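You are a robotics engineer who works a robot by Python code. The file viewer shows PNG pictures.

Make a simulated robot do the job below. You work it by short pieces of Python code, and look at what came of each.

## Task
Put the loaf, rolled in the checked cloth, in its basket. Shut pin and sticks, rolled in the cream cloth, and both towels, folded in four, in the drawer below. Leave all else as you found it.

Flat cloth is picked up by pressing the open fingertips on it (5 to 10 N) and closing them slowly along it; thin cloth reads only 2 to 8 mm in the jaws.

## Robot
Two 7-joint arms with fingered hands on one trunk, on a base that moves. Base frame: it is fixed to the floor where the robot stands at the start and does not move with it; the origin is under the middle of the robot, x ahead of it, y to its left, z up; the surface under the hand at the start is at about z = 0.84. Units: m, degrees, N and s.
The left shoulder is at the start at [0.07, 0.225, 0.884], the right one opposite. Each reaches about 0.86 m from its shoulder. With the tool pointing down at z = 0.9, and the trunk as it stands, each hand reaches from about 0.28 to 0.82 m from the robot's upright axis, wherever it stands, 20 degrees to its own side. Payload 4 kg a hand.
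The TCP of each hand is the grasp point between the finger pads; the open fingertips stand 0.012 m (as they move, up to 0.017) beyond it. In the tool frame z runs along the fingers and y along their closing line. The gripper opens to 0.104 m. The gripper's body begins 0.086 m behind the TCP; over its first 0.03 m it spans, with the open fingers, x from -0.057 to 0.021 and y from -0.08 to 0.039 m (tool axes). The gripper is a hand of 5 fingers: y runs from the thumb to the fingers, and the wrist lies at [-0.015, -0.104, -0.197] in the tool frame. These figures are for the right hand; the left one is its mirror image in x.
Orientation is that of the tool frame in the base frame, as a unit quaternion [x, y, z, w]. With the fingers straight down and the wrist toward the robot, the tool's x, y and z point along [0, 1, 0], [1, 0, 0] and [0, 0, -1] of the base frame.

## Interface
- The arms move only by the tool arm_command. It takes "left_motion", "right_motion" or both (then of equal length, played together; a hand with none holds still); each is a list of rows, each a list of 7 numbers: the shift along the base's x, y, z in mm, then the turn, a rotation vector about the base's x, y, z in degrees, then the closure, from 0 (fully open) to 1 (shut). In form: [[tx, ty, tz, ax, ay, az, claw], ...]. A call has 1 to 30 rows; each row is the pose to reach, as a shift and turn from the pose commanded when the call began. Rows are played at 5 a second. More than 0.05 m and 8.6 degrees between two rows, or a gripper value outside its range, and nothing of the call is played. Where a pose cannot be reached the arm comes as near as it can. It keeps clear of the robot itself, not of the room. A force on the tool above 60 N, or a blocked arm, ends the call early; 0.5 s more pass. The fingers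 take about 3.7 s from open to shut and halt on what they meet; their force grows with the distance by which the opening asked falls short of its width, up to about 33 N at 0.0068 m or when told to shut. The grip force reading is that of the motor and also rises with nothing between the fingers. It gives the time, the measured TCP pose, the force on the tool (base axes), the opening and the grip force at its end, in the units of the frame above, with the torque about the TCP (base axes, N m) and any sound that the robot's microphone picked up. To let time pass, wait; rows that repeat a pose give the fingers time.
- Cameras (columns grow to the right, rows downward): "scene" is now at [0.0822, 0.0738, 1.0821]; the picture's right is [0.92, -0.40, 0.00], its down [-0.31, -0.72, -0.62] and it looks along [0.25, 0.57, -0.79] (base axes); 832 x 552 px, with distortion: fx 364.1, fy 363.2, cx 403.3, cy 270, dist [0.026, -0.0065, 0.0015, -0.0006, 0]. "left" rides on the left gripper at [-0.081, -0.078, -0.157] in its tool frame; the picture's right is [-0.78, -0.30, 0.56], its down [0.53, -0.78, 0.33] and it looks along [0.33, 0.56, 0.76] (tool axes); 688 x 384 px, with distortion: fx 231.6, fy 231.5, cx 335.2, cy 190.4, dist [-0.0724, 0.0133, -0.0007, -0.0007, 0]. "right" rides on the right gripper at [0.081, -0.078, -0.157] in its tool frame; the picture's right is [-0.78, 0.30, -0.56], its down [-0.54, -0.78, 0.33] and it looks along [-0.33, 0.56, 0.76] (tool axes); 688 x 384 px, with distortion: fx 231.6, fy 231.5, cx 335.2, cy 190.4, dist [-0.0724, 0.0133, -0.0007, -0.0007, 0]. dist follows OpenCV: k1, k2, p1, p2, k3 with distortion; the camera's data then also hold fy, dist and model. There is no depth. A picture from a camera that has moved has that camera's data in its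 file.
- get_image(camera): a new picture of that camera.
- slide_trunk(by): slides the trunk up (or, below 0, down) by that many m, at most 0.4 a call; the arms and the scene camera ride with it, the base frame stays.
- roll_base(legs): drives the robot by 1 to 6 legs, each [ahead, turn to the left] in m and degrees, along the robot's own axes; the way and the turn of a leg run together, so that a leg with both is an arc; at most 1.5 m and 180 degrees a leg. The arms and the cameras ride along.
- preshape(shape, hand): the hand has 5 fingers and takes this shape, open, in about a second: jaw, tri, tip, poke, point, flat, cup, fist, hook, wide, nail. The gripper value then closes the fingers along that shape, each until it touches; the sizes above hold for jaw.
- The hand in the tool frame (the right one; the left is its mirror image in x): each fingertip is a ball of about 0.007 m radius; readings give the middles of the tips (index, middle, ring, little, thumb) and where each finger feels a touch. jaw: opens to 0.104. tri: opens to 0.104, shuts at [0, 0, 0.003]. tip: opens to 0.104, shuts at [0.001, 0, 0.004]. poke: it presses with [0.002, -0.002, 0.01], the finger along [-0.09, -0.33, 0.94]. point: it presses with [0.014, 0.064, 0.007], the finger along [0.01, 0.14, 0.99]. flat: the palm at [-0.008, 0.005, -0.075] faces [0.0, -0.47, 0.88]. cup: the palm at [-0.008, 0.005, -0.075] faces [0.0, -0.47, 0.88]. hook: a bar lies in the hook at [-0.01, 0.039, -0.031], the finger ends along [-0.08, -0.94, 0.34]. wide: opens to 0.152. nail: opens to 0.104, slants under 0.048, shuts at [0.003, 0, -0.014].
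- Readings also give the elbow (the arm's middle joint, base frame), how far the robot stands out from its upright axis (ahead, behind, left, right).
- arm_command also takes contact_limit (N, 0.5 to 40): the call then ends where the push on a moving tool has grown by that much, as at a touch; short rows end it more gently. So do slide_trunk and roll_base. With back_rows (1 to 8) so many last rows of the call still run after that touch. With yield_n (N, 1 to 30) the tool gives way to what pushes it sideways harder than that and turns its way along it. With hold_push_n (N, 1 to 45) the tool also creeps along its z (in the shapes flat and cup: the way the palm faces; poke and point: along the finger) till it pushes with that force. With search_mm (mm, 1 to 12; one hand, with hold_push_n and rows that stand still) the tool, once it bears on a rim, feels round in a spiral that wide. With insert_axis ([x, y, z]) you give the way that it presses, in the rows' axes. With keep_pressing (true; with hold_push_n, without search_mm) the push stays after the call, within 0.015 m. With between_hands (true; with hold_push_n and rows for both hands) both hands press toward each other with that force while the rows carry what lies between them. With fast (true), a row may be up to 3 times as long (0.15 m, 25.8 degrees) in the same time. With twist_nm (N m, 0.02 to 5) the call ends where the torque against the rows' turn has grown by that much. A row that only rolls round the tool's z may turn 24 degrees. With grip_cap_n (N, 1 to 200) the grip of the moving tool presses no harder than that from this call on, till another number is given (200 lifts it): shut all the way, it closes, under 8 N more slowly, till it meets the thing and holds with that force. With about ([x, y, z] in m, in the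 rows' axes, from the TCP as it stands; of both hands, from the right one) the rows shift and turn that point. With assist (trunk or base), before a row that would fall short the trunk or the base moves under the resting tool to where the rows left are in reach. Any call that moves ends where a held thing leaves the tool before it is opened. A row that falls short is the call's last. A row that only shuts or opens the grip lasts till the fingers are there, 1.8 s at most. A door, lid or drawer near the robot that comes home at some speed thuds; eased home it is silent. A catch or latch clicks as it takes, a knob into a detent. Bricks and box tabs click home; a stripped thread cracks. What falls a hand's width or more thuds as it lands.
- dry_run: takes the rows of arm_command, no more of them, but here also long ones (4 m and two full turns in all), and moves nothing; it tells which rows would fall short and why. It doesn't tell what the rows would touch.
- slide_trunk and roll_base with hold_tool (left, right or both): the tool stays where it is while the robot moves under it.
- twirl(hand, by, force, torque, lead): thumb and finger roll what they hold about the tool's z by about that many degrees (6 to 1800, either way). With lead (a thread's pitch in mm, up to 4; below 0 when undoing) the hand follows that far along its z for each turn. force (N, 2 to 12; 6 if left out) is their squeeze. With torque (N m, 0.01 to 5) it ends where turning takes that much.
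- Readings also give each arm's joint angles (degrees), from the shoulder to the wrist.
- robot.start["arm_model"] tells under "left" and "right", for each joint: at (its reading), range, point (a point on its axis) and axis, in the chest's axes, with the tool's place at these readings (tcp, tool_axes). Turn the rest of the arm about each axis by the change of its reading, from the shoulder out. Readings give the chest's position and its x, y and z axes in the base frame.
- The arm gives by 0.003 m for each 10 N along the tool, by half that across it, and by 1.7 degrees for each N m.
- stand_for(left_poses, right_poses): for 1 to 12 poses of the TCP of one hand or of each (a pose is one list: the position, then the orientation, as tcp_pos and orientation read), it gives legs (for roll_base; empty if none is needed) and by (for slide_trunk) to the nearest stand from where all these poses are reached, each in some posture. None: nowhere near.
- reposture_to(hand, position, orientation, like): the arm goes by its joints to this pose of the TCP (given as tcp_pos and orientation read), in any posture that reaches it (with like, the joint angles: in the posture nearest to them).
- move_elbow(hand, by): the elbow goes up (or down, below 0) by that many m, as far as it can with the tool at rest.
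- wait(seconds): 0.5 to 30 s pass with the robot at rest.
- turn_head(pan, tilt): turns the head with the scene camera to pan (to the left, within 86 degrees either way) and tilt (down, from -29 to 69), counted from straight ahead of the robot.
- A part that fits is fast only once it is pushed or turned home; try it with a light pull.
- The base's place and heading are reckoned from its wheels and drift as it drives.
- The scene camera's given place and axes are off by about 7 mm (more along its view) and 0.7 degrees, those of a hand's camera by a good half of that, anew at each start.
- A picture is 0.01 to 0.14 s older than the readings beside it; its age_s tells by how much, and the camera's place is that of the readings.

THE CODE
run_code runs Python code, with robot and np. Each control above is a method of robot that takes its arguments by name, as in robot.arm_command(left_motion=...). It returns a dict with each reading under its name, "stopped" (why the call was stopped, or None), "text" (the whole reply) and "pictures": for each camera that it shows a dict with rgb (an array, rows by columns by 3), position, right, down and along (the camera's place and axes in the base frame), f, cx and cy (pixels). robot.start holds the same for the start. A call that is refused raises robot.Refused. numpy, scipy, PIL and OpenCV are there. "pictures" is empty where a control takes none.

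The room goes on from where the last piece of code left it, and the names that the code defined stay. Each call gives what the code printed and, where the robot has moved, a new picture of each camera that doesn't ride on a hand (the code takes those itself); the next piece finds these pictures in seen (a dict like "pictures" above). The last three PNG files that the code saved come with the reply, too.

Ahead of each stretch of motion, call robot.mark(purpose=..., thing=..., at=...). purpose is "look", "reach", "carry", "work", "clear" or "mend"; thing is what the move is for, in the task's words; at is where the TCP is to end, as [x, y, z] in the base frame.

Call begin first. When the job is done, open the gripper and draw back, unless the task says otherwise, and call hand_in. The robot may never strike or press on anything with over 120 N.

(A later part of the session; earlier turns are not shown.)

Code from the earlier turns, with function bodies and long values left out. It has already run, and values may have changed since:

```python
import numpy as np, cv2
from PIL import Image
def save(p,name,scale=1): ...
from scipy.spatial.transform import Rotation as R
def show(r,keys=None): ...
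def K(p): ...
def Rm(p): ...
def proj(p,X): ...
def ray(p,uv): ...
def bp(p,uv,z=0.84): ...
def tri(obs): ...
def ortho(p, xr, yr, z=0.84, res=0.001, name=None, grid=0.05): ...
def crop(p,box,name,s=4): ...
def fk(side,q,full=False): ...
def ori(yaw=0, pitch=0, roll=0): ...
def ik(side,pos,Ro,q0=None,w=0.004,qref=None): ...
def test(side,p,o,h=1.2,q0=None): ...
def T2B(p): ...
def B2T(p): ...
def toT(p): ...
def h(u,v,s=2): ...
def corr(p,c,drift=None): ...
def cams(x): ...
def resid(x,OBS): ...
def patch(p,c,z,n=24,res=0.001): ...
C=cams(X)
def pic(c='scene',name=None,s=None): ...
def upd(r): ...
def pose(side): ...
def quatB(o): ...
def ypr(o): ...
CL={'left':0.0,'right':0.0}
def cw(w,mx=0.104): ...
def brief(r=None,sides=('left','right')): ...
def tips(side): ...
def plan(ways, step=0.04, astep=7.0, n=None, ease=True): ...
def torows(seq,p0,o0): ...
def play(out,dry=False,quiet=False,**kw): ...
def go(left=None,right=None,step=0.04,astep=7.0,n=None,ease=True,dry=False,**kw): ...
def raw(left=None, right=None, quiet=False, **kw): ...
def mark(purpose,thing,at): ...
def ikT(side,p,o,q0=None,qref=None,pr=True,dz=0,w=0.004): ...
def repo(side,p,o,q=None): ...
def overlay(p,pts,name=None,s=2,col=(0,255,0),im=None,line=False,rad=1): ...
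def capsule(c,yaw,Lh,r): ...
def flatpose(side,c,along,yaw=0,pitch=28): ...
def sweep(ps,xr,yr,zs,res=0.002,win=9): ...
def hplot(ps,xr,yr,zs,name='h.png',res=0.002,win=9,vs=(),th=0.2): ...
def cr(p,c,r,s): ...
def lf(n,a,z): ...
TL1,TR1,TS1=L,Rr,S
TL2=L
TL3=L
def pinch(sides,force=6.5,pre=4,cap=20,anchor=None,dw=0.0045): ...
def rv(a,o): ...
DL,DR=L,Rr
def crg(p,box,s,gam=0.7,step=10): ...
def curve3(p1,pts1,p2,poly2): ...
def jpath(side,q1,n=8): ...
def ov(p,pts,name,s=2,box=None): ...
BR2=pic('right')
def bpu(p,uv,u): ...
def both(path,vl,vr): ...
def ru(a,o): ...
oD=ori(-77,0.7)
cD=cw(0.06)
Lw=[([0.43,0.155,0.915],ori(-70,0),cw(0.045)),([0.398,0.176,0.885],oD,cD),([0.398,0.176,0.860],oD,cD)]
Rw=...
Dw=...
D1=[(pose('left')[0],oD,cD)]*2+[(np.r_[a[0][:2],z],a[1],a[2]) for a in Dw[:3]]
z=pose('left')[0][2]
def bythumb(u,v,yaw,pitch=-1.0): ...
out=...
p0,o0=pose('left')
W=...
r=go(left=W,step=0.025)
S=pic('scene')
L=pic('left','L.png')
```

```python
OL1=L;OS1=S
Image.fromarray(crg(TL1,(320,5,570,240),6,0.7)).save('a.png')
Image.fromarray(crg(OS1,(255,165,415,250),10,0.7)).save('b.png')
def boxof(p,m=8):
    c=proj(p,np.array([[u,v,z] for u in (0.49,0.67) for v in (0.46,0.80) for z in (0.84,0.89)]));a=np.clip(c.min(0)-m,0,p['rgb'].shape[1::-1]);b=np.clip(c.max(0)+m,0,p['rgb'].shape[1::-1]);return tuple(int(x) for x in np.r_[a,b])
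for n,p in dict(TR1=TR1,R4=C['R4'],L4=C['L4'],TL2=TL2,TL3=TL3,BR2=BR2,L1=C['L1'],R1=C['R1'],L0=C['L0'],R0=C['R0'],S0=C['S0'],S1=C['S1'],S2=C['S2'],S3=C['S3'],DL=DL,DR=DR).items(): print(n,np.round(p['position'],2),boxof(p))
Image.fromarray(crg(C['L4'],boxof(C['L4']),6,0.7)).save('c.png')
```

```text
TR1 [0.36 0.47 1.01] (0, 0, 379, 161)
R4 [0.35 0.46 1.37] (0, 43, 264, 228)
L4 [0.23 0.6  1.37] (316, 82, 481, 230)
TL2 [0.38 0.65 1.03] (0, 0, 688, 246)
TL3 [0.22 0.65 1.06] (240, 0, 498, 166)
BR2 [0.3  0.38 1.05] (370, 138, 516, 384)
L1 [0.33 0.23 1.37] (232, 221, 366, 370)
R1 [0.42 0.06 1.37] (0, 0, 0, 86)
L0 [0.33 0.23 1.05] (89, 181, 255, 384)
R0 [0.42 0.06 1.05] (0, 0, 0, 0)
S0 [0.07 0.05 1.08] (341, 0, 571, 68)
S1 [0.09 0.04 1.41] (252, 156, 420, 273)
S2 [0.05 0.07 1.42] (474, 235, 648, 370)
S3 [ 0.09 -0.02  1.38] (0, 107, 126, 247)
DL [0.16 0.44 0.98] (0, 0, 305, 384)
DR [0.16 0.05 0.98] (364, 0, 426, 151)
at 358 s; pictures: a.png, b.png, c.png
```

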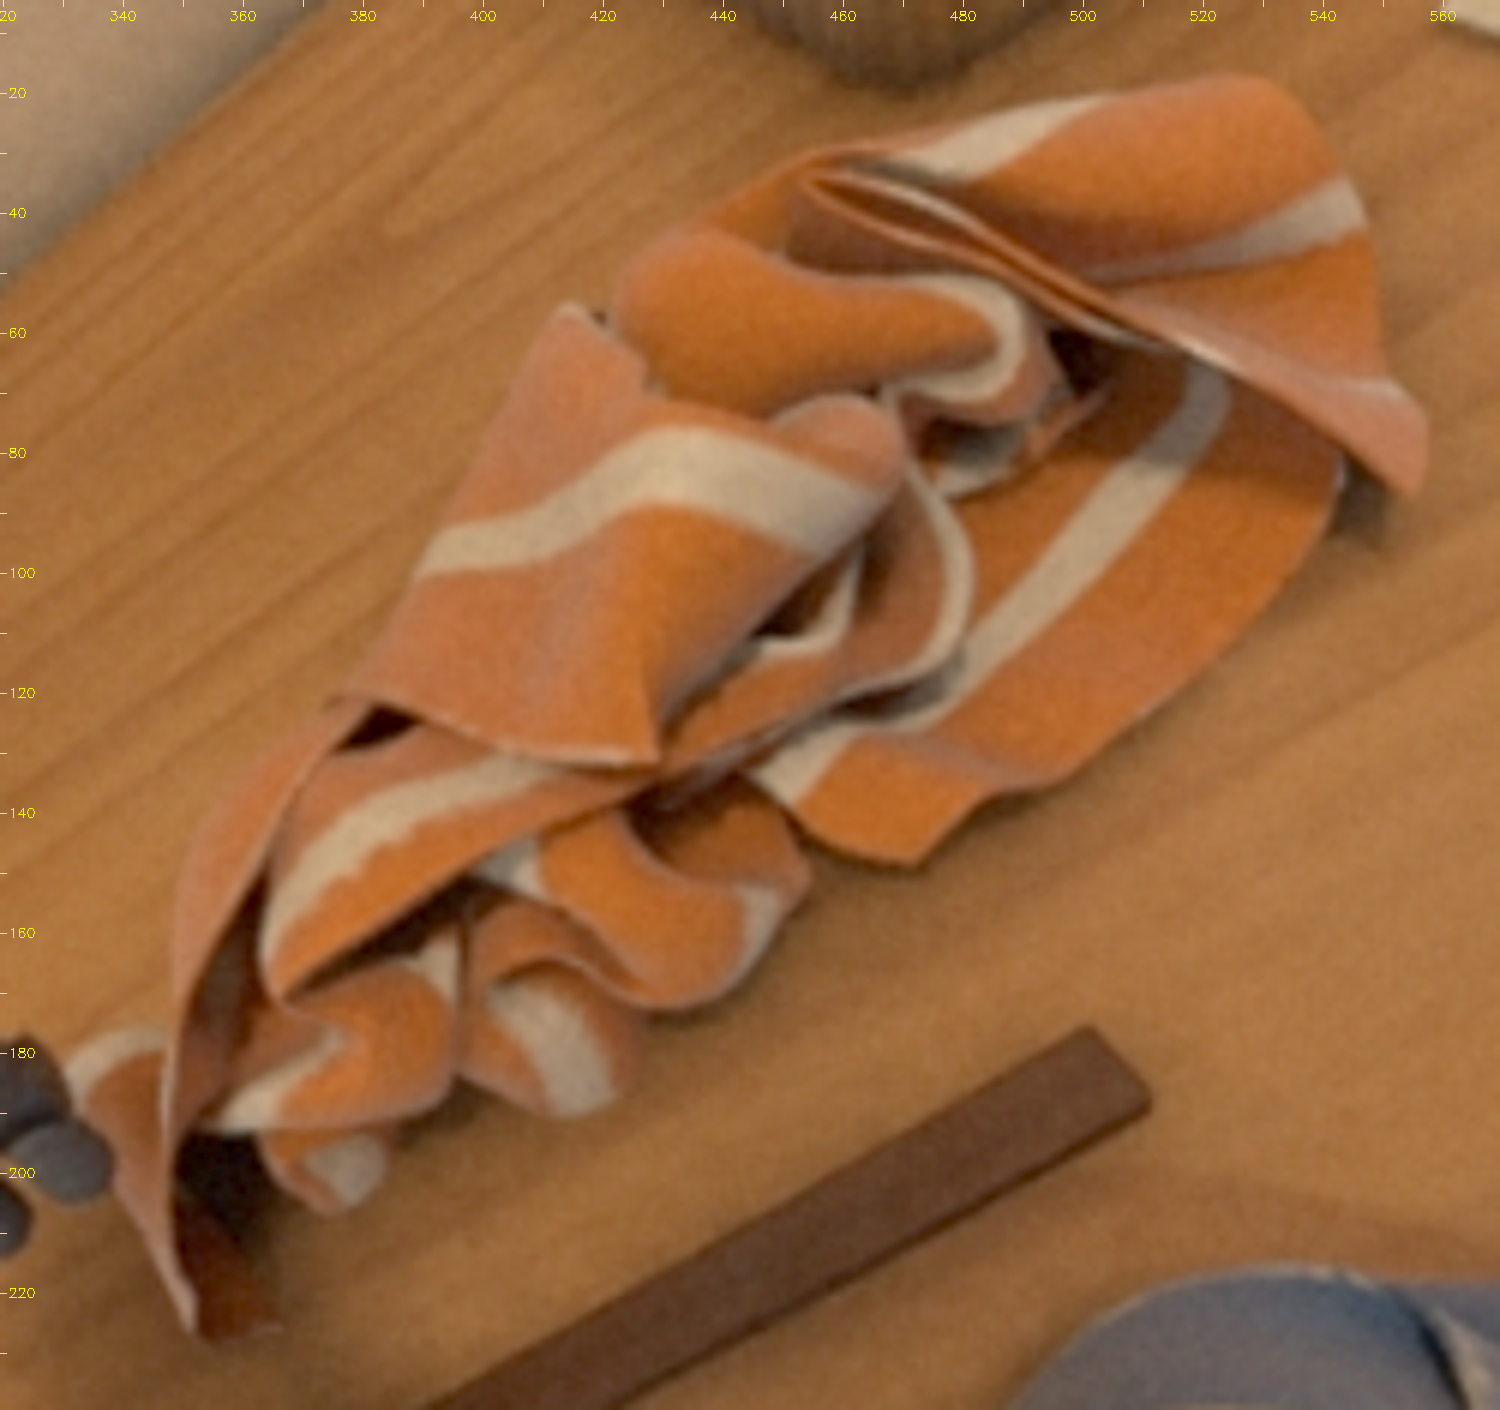

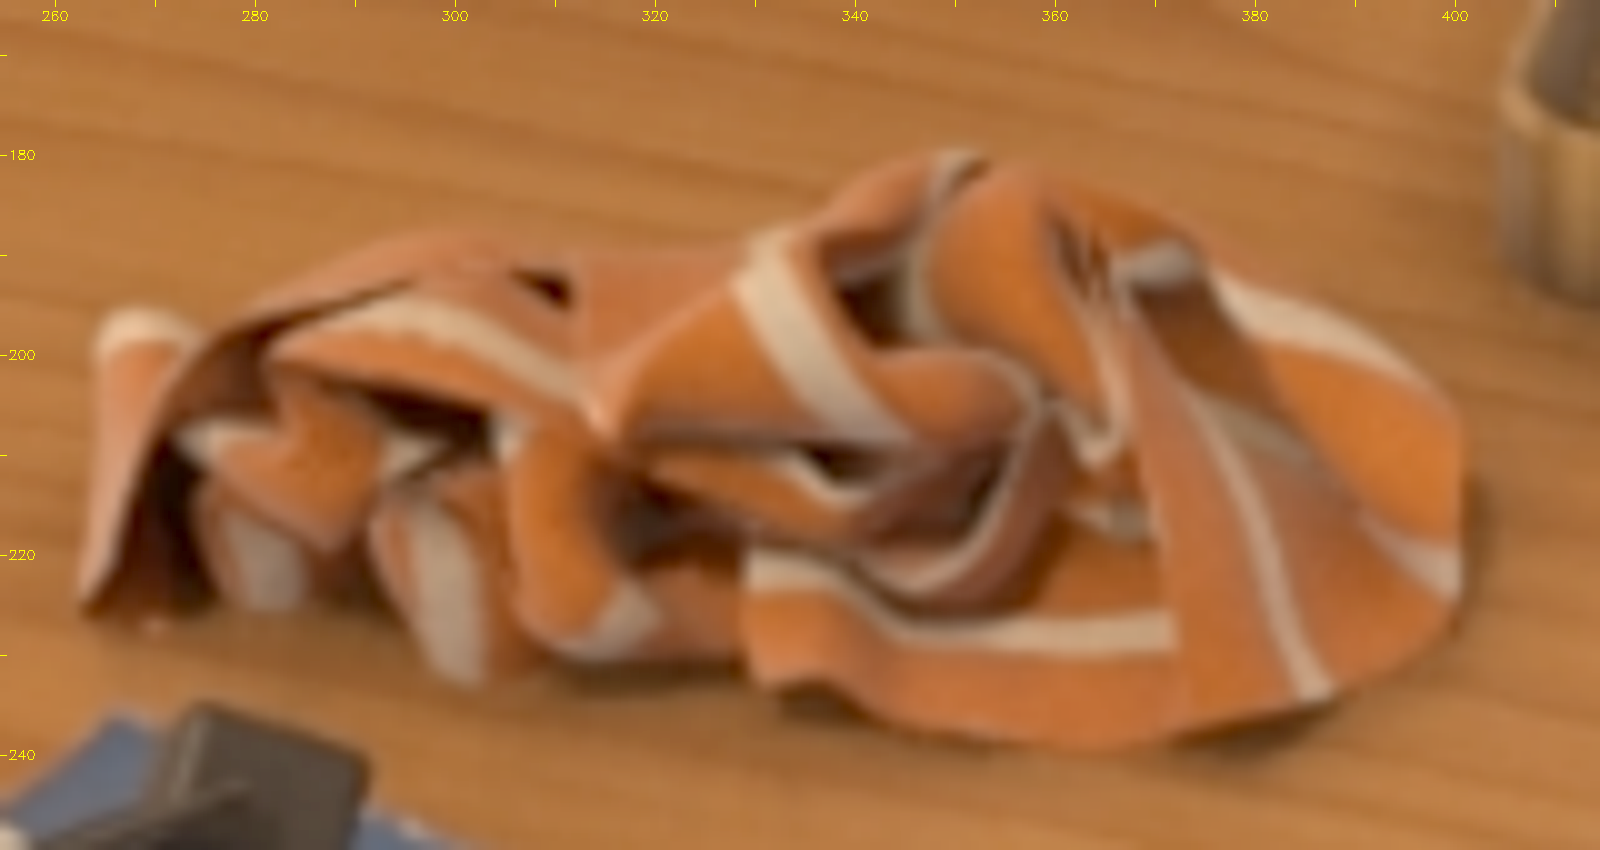

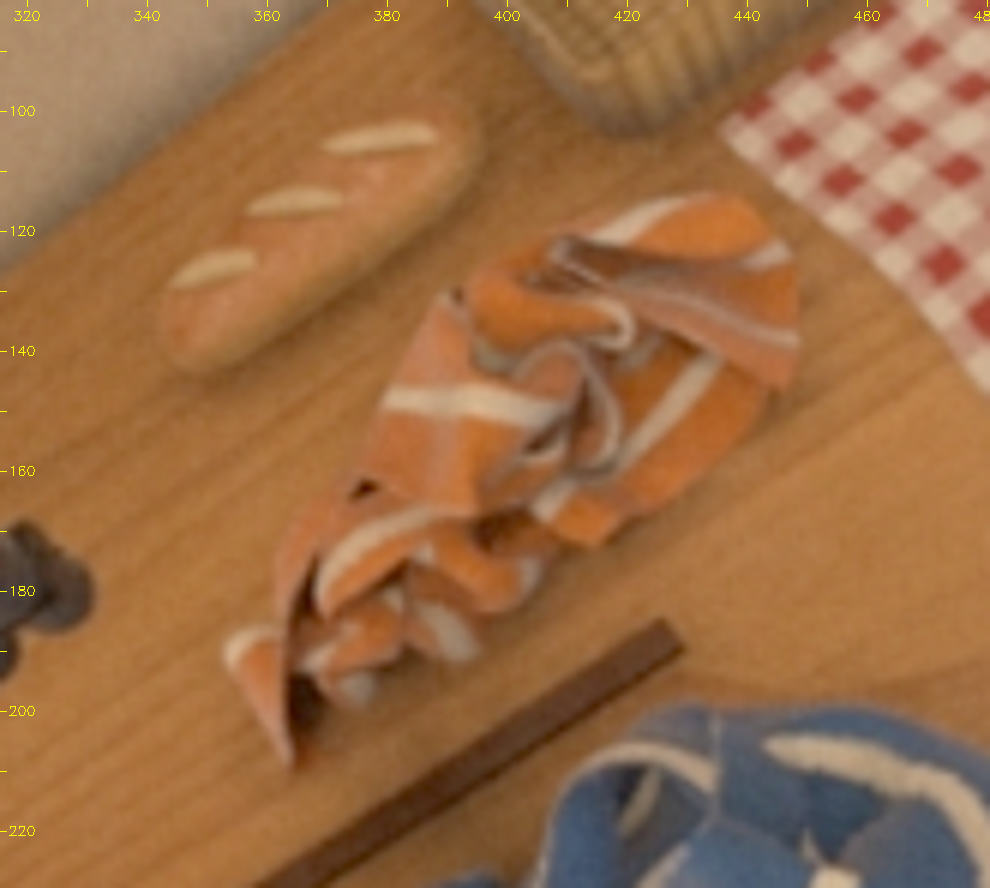

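```python
def zoom(p,name,W=1400,box=None):
    c=proj(p,np.array([[0.50,0.75,0.84],[0.58,0.79,0.86],[0.62,0.72,0.89],[0.66,0.6,0.90],[0.65,0.5,0.86],[0.56,0.465,0.84],[0.51,0.53,0.84],[0.6,0.6,0.91]]))
    a=np.clip(c.min(0)-10,0,p['rgb'].shape[1::-1]);b=np.clip(c.max(0)+10,0,p['rgb'].shape[1::-1]);box=box or tuple(int(x) for x in np.r_[a,b])
    s=int(min(10,W//max(box[2]-box[0],box[3]-box[1])));Image.fromarray(crg(p,box,s,0.65)).save(name)
zoom(TR1,'a.png');zoom(C['R4'],'b.png');zoom(TL2,'c.png')
```

```text
at 358 s; pictures: a.png, b.png, c.png
```

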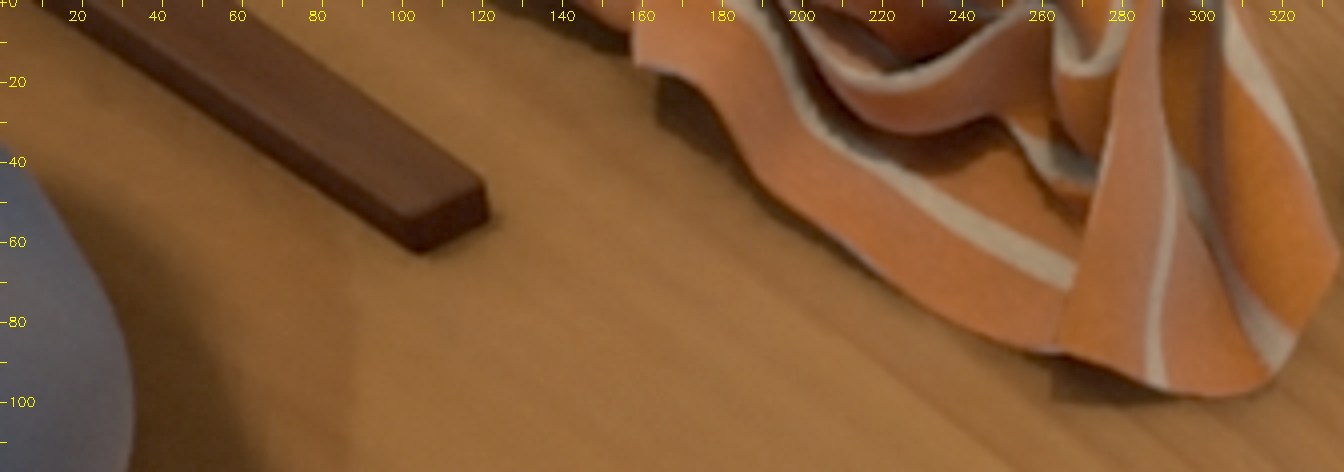

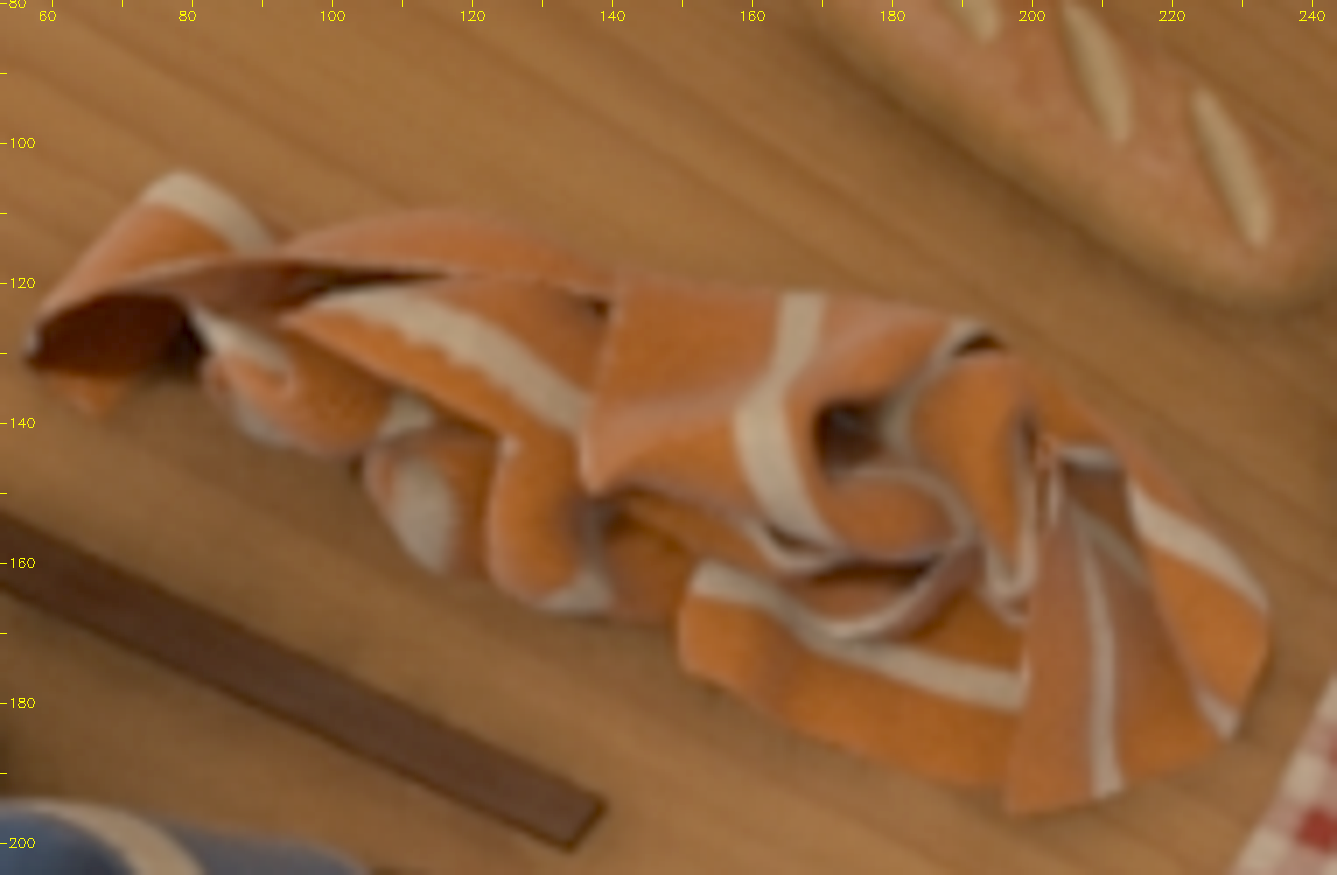

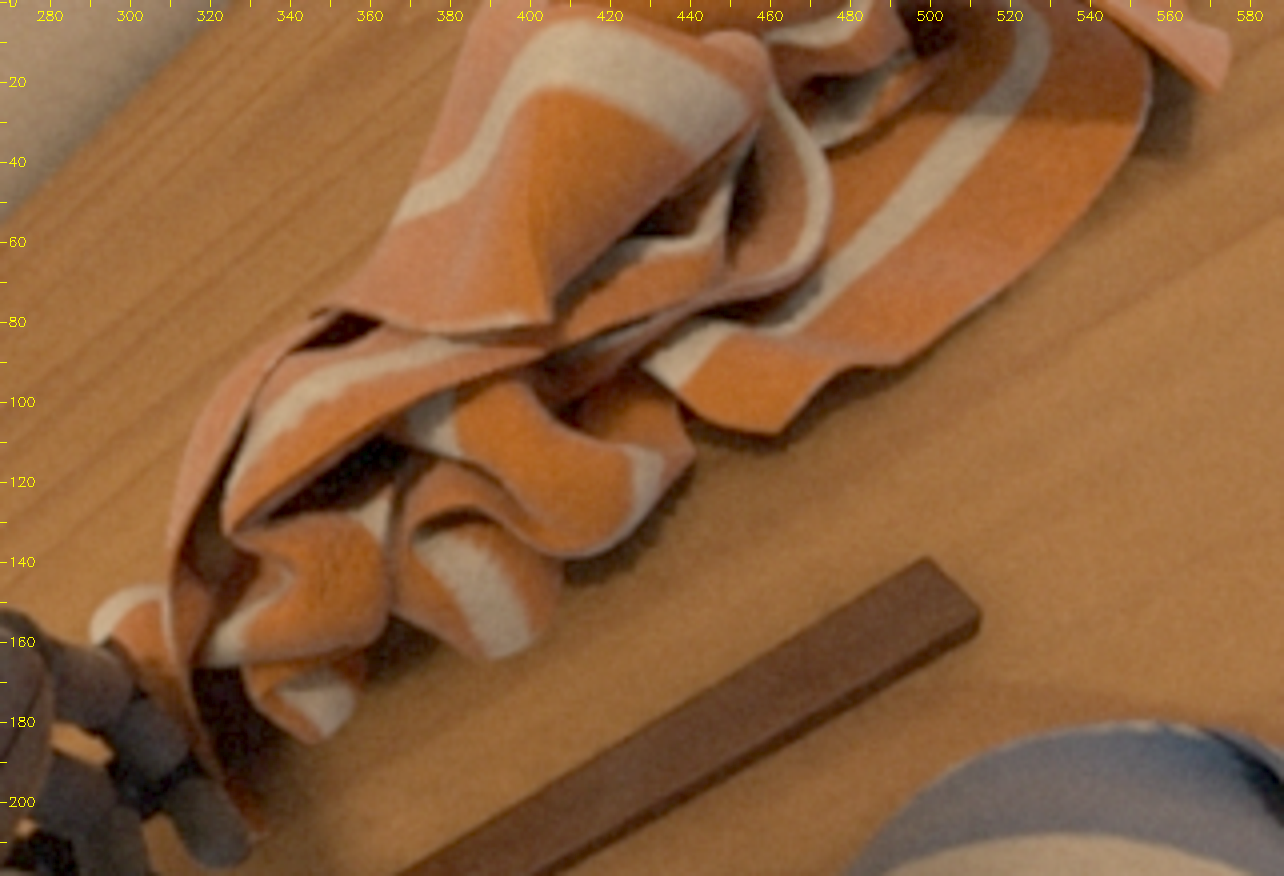

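```python
R4=C['R4'];L4=C['L4']
def T(n,*o):
    X,e=tri(list(o));print(n,np.round(X,4),np.round(e,4));return X
oP=T('P',(TL1,(472,148)),(R4,(151,175)),(OS1,(330.5,233)),(TL2,(462,108)))
oPs=T('Ps',(TL1,(448,136)),(R4,(153,162.5)),(OS1,(329.5,221)),(TL2,(433,94)))
oQ=T('Q',(TL1,(555,87)),(R4,(197,195)),(OS1,(372,238)),(TR1,(264,87)))
oQ1=T('Q1',(R4,(211,193)),(OS1,(386,234)),(TR1,(289,96)),(TL1,(551,70)))
oQ2=T('Q2',(R4,(228,184)),(OS1,(400,222)),(TL1,(546,39)),(TR1,(321,87)))
oF1=T('F',(TL1,(428,131)),(R4,(137,149)),(OS1,(315,208)),(TL2,(405,79)))
oF0=T('F0',(TL1,(378,120)),(R4,(140,120)),(TL2,(350,76)))
oFs0=T('Fs0',(TL1,(391,97)),(R4,(167,122)),(TL2,(369,51)))
oFs=T('Fs',(TL1,(432,82)),(R4,(162,141)),(OS1,(330,191)),(TL2,(405,12)))
oRc=T('R',(TL1,(366,226)),(R4,(66,138)),(OS1,(270,227)))
oR1=T('R1',(TL1,(353,227)),(R4,(57,130)),(OS1,(263,225)))
oR2=T('Rs',(TL1,(331,184)),(R4,(76,106)),(OS1,(266,197)),(TL2,(292,157)))
n=np.linalg.norm
print(n(oP-oPs),n(oQ-oQ1),n(oQ1-oQ2),n(oF0-oFs0),n(oF1-oFs),n(oR1-oR2))
Image.fromarray(crg(OL1,(310,0,560,100),6,0.6)).save('a.png')
zoom(TL3,'b.png');zoom(C['L0'],'c.png')
```

```text
P [0.5099 0.5997 0.8536] [0.0006 0.0015 0.0012 0.0012]
Ps [0.5332 0.6107 0.8611] [0.0004 0.0016 0.0017 0.0009]
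Q [0.5159 0.5102 0.8595] [0.0007 0.0018 0.0033 0.0015]
Q1 [0.5406 0.4911 0.8482] [0.001  0.0008 0.0007 0.001 ]
Q2 [0.5744 0.4717 0.8551] [0.0004 0.0008 0.0013 0.0011]
F [0.5235 0.6295 0.9035] [0.0001 0.001  0.0007 0.0016]
F0 [0.5785 0.6629 0.8967] [0.0008 0.0015 0.0023]
Fs0 [0.613  0.6349 0.8812] [0.0011 0.001  0.002 ]
Fs [0.5513 0.6043 0.9269] [0.0012 0.0017 0.0023 0.0008]
R [0.5008 0.7423 0.8427] [0.0037 0.0031 0.006 ]
R1 [0.5076 0.762  0.8391] [0.0009 0.004  0.0048]
Rs [0.5428 0.7483 0.8912] [0.0022 0.0005 0.002  0.0013]
0.026829032055868115 0.033180339810874225 0.0395880470419264 0.04702366319720772 0.044237456966202134 0.06437726939741385
at 358 s; pictures: a.png, b.png, c.png
```

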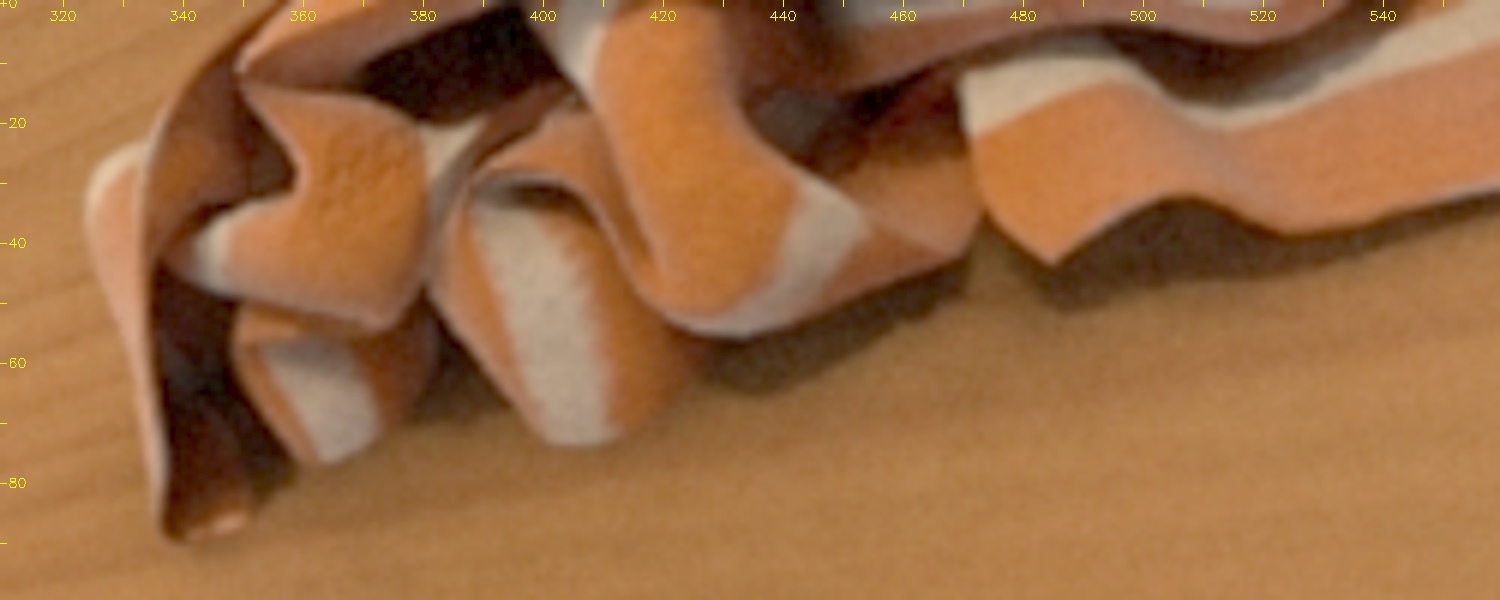

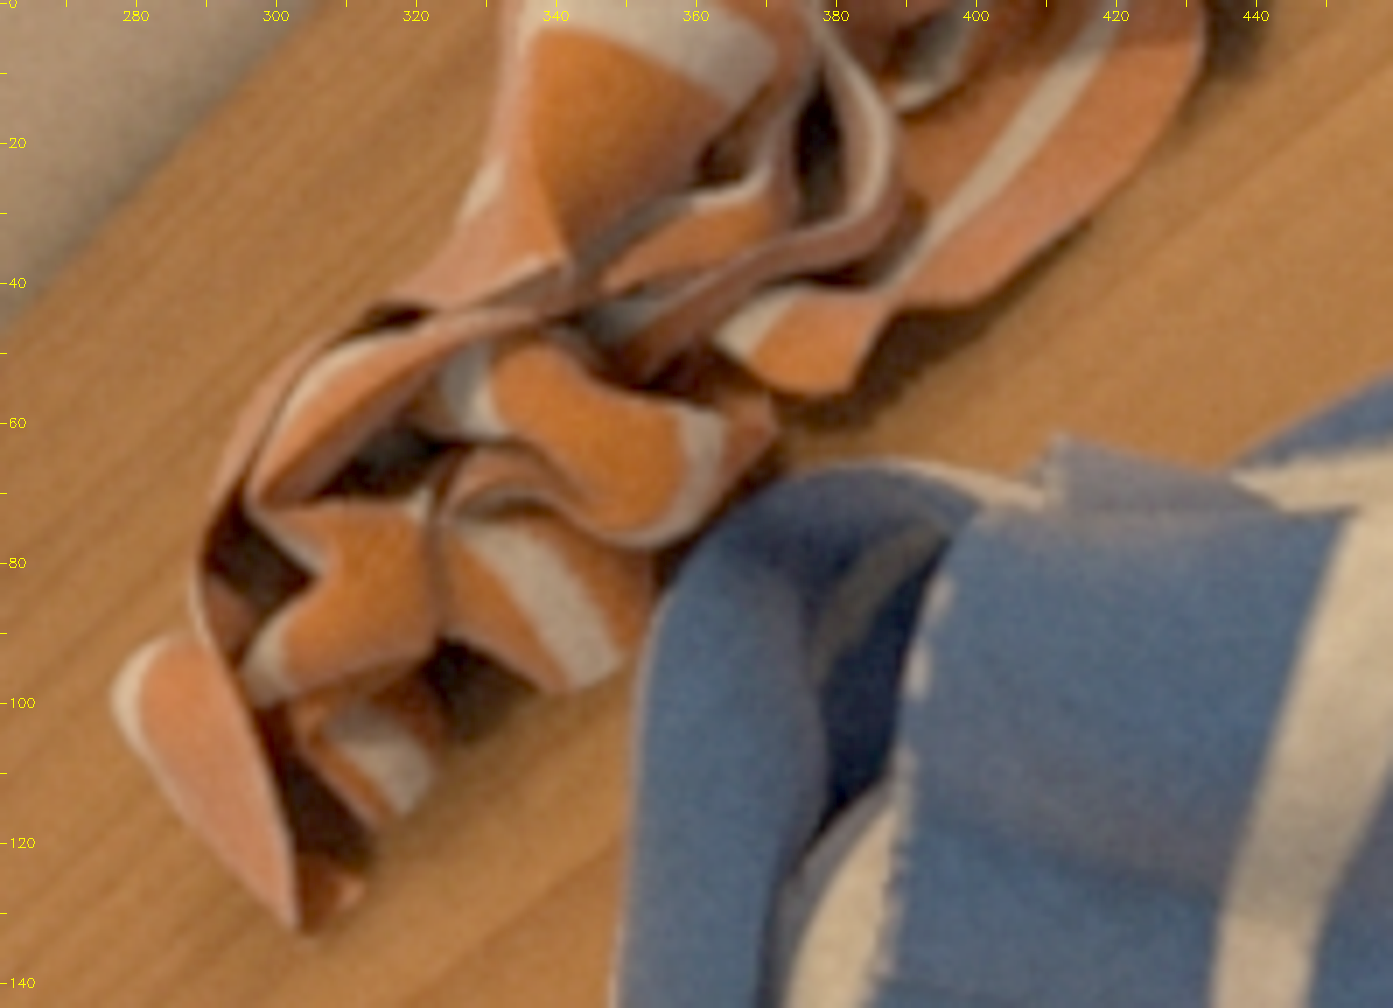

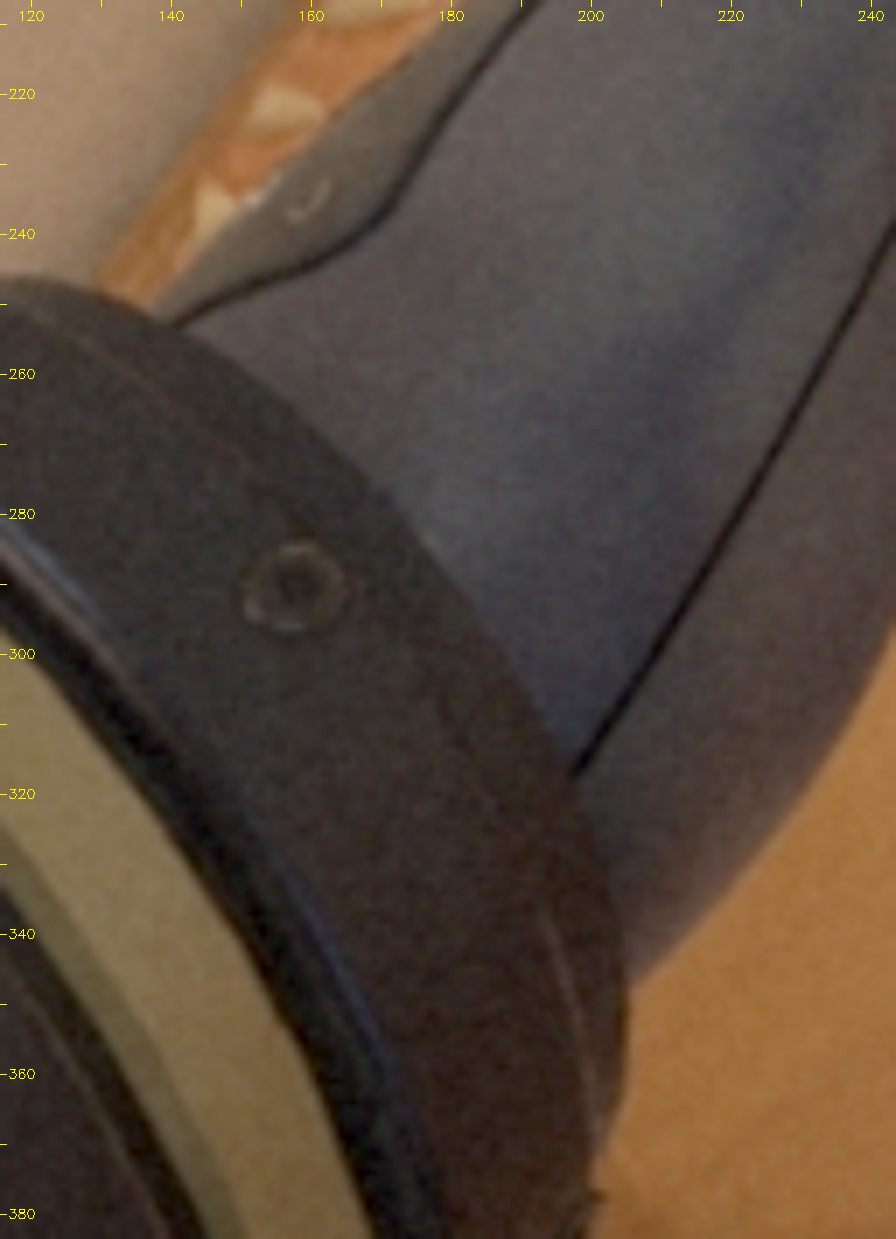

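```python
print('edge at P')
for a in [('arch',(TL1,(485,137)),(TL2,(478,92)),(OL1,(506,32)),(TL3,(388,44))),('e2',(TL1,(497,134)),(TL2,(493,90)),(OL1,(526,38)),(TL3,(399,43))),('P',(TL1,(472,148)),(TL2,(462,108)),(OL1,(485,43)),(TL3,(381,55))),
          ('Ps',(TL2,(433,94)),(OL1,(471,16)),(TL3,(366,48))),('loop',(TL1,(474,116)),(TL2,(465,68)),(TL3,(385,31)),(R4,(174,169))),
          ('nb',(TL1,(454,151)),(TL2,(441,112)),(OL1,(470,41)),(TL3,(371,60))),
          ('R1',(TL1,(353,227)),(OL1,(338,89)),(TL3,(303,132))),('R',(TL1,(366,226)),(OL1,(351,85)),(TL3,(313,126))),('Rs',(TL1,(330,185)),(OL1,(324,33)),(TL3,(277,99)),(TL2,(291,158))),
          ('n1',(TL1,(375,206)),(OL1,(363,76)),(TL3,(316,117)),(TL2,(347,185))),('n2',(TL1,(357,191)),(OL1,(341,45)),(TL3,(296,98)),(TL2,(319,164)))]: T(*a)
curve3(TL1,[(351,220),(349,205),(348,190),(349,175),(354,160),(365,143)],R4,[(57,129),(62,124),(70,122),(80,119),(90,117),(105,118),(120,119),(135,120)])
H,Q=hplot([TL1,TL2,TL3,OS1,R4],(0.48,0.64),(0.52,0.80),np.arange(0.836,0.94,0.002),res=0.001,win=13,vs=(0.57,0.585,0.60,0.74,0.755,0.765))
```

```text
edge at P
arch [0.5098 0.5854 0.859 ] [0.001  0.0004 0.0009 0.002 ]
e2 [0.5108 0.5723 0.8486] [0.0013 0.0003 0.0008 0.0018]
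P [0.5098 0.5998 0.8529] [0.0008 0.0006 0.0008 0.0017]
Ps [0.532  0.6107 0.8621] [0.0009 0.0005 0.0005]
loop [0.5435 0.5755 0.8538] [0.0017 0.0007 0.0016 0.0012]
nb [0.5211 0.6131 0.8485] [0.0008 0.0003 0.0016 0.0016]
R1 [0.5059 0.7566 0.8416] [0.0047 0.0029 0.0036]
R [0.5003 0.7369 0.8438] [0.0075 0.0047 0.003 ]
Rs [0.5435 0.7509 0.8898] [0.0022 0.0034 0.0011 0.0016]
n1 [0.5166 0.7239 0.8394] [0.0003 0.001  0.0016 0.0013]
n2 [0.5205 0.7249 0.8839] [0.0018 0.0019 0.0005 0.0002]
(351, 220) [ 58. 128.] [0.4998 0.7475 0.8736] 0.0001
(349, 205) [110. 118.] [0.6802 0.8528 0.5974] 0.0
(348, 190) [ 86. 118.] [0.5449 0.7419 0.8614] 0.0
(349, 175) [ 90. 117.] [0.5361 0.72   0.8973] 0.0009
(354, 160) [ 87. 118.] [0.516  0.697  0.9395] 0.0
(365, 143) [ 62. 124.] [0.466  0.6698 1.0068] 0.0
at 358 s; pictures: h.png
```

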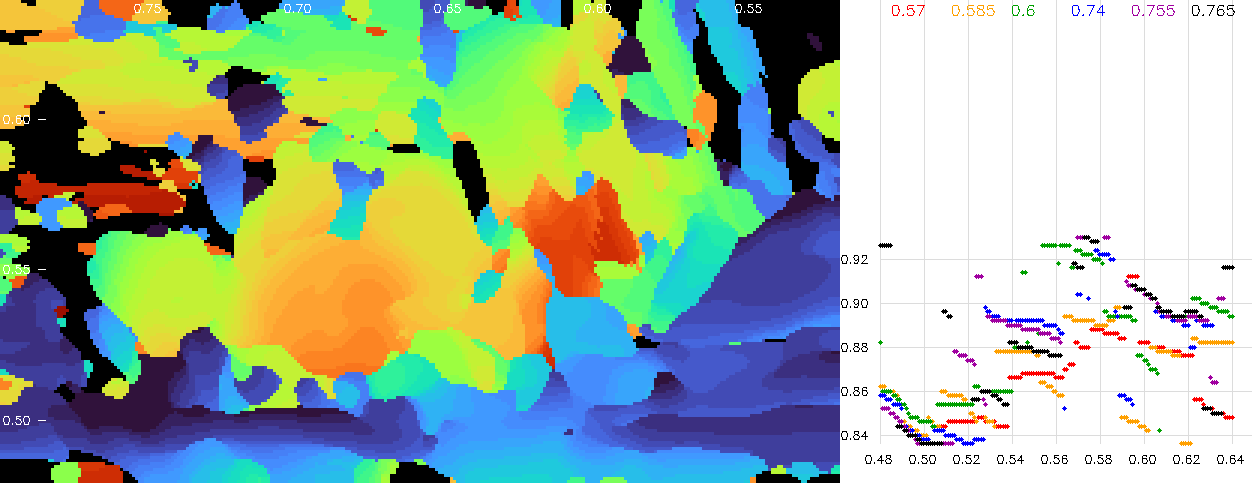

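```python
print('long edge');curve3(TL1,[(549,83),(543,80),(533,73),(520,65),(500,60)],R4,[(197,195),(199,180),(201,165),(202,150)])
print('stripe');curve3(TL1,[(548,70),(540,70),(532,67),(522,63)],R4,[(211,193),(210,175),(207,160),(204,152)])
print('P band edge',bp(TL2,[(520,67),(540,48),(551,33),(554,20),(552,10)],0.843))
H,Q=hplot([TL1,TR1,OS1,R4,L4],(0.49,0.62),(0.45,0.58),np.arange(0.836,0.92,0.001),res=0.0005,win=17,vs=(0.49,0.50,0.51,0.52,0.53))
Image.fromarray(np.hstack([ortho(p,(0.48,0.62),(0.45,0.57),0.857,0.00025,grid=0.02) for p in (R4,TL1,OS1)])).save('a.png')
```

```text
long edge
(549, 83) [197. 193.] [0.5214 0.5114 0.8627] 0.0001
(543, 80) [198. 190.] [0.5263 0.5139 0.8653] 0.0
(533, 73) [198. 184.] [0.5346 0.518  0.8722] 0.0
(520, 65) [199. 177.] [0.5453 0.5234 0.88  ] 0.0
(500, 60) [201. 168.] [0.5624 0.5316 0.8825] 0.0
stripe
(548, 70) [211. 191.] [0.5434 0.4929 0.8481] 0.0
(540, 70) [211. 188.] [0.5494 0.4968 0.8475] 0.0001
(532, 67) [211. 184.] [0.5551 0.5012 0.8515] 0.0001
(522, 63) [210. 179.] [0.5625 0.507  0.8573] 0.0001
P band edge [[0.5193 0.5435 0.843 ]
 [0.5244 0.5233 0.843 ]
 [0.531  0.5095 0.843 ]
 [0.5406 0.4998 0.843 ]
 [0.5509 0.4935 0.843 ]]
at 358 s; pictures: h.png, a.png
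```

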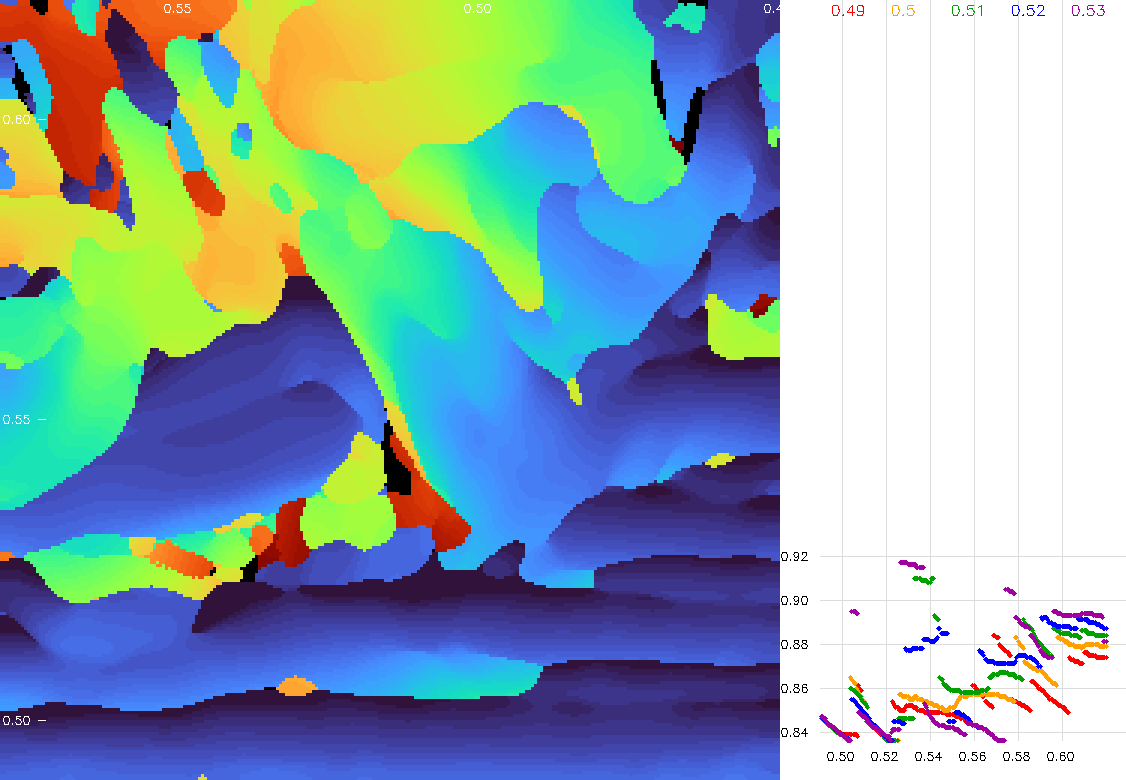

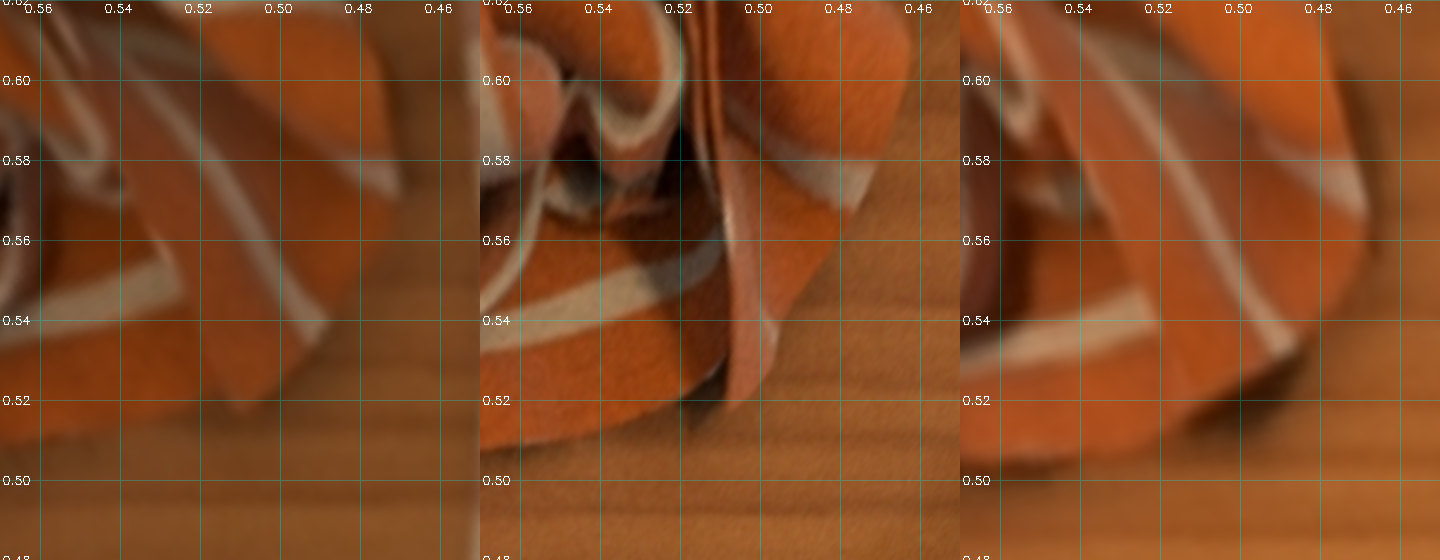

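```python
oQg=ori(12,43)@R.from_euler('z',25,degrees=True).as_matrix();cQ=cw(0.02)
thl=np.array([0.0002,-0.018,0.003])
PQ=np.array([0.532,0.5155,0.853])-oQg@thl;print(PQ,'cam',PQ+oQg@[-0.081,-0.078,-0.157],'base',PQ+oQg@[0,-0.08,-0.1])
p0,o0=pose('left')
Lw=[(p0+[0,0,0.035],o0,cw(0.04)),([0.40,0.62,0.935],ori(28,15),cw(0.03)),(PQ+[-0.06,0.01,0.035],oQg,cQ),(PQ+[-0.038,0,0.006],oQg,cQ)]
r=go(left=Lw+[(PQ,oQg,cQ)],dry=True)
if 'every row' in r['text']:
    mark('reach','orange towel',PQ)
    r=go(left=Lw,step=0.03)
    L=pic('left');S=pic('scene');Rr=pic('right')
    pts=dict(Q=oQ,Q1=oQ1,th=PQ+oQg@thl,P=PQ,fi=PQ+oQg@[-0.006,0.018,0.004],mi=PQ+oQg@[0.011,0.018,0.004])
    ov(L,pts,'a.png',6,(270,150,430,300));ov(S,pts,'b.png',8,(320,170,440,290));print(tips('left'))
```

```text
[0.5432 0.5099 0.8663] cam [0.3718 0.4321 0.9095] base [0.4176 0.5178 0.8899]
17 rows; every row is in reach
left fingertips at the last pose, as now bent (base frame): [[0.444, 0.605, 0.871], [0.444, 0.62, 0.877], [0.439, 0.637, 0.882], [0.431, 0.646, 0.897], [0.411, 0.614, 0.848]]
t 361.6 stopped: None ["left joints allow a turn about the tool's z of: [80.0, -170.0]"]
  left [0.5045 0.511  0.8677] ypr [-6.6 39.8 17.1] F [-1.4 -1.3  2.5] w 0.0226 g 0.1 q [ 50.  54. -90. 113. -32. -61.  88.] el [0.17 0.78 1.07]
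[[0.519  0.5008 0.8735]
 [0.5217 0.5177 0.8785]
 [0.5202 0.5316 0.8863]
 [0.5156 0.5447 0.9016]
 [0.4931 0.5157 0.8554]]
at 362 s; pictures: scene, a.png, b.png
```

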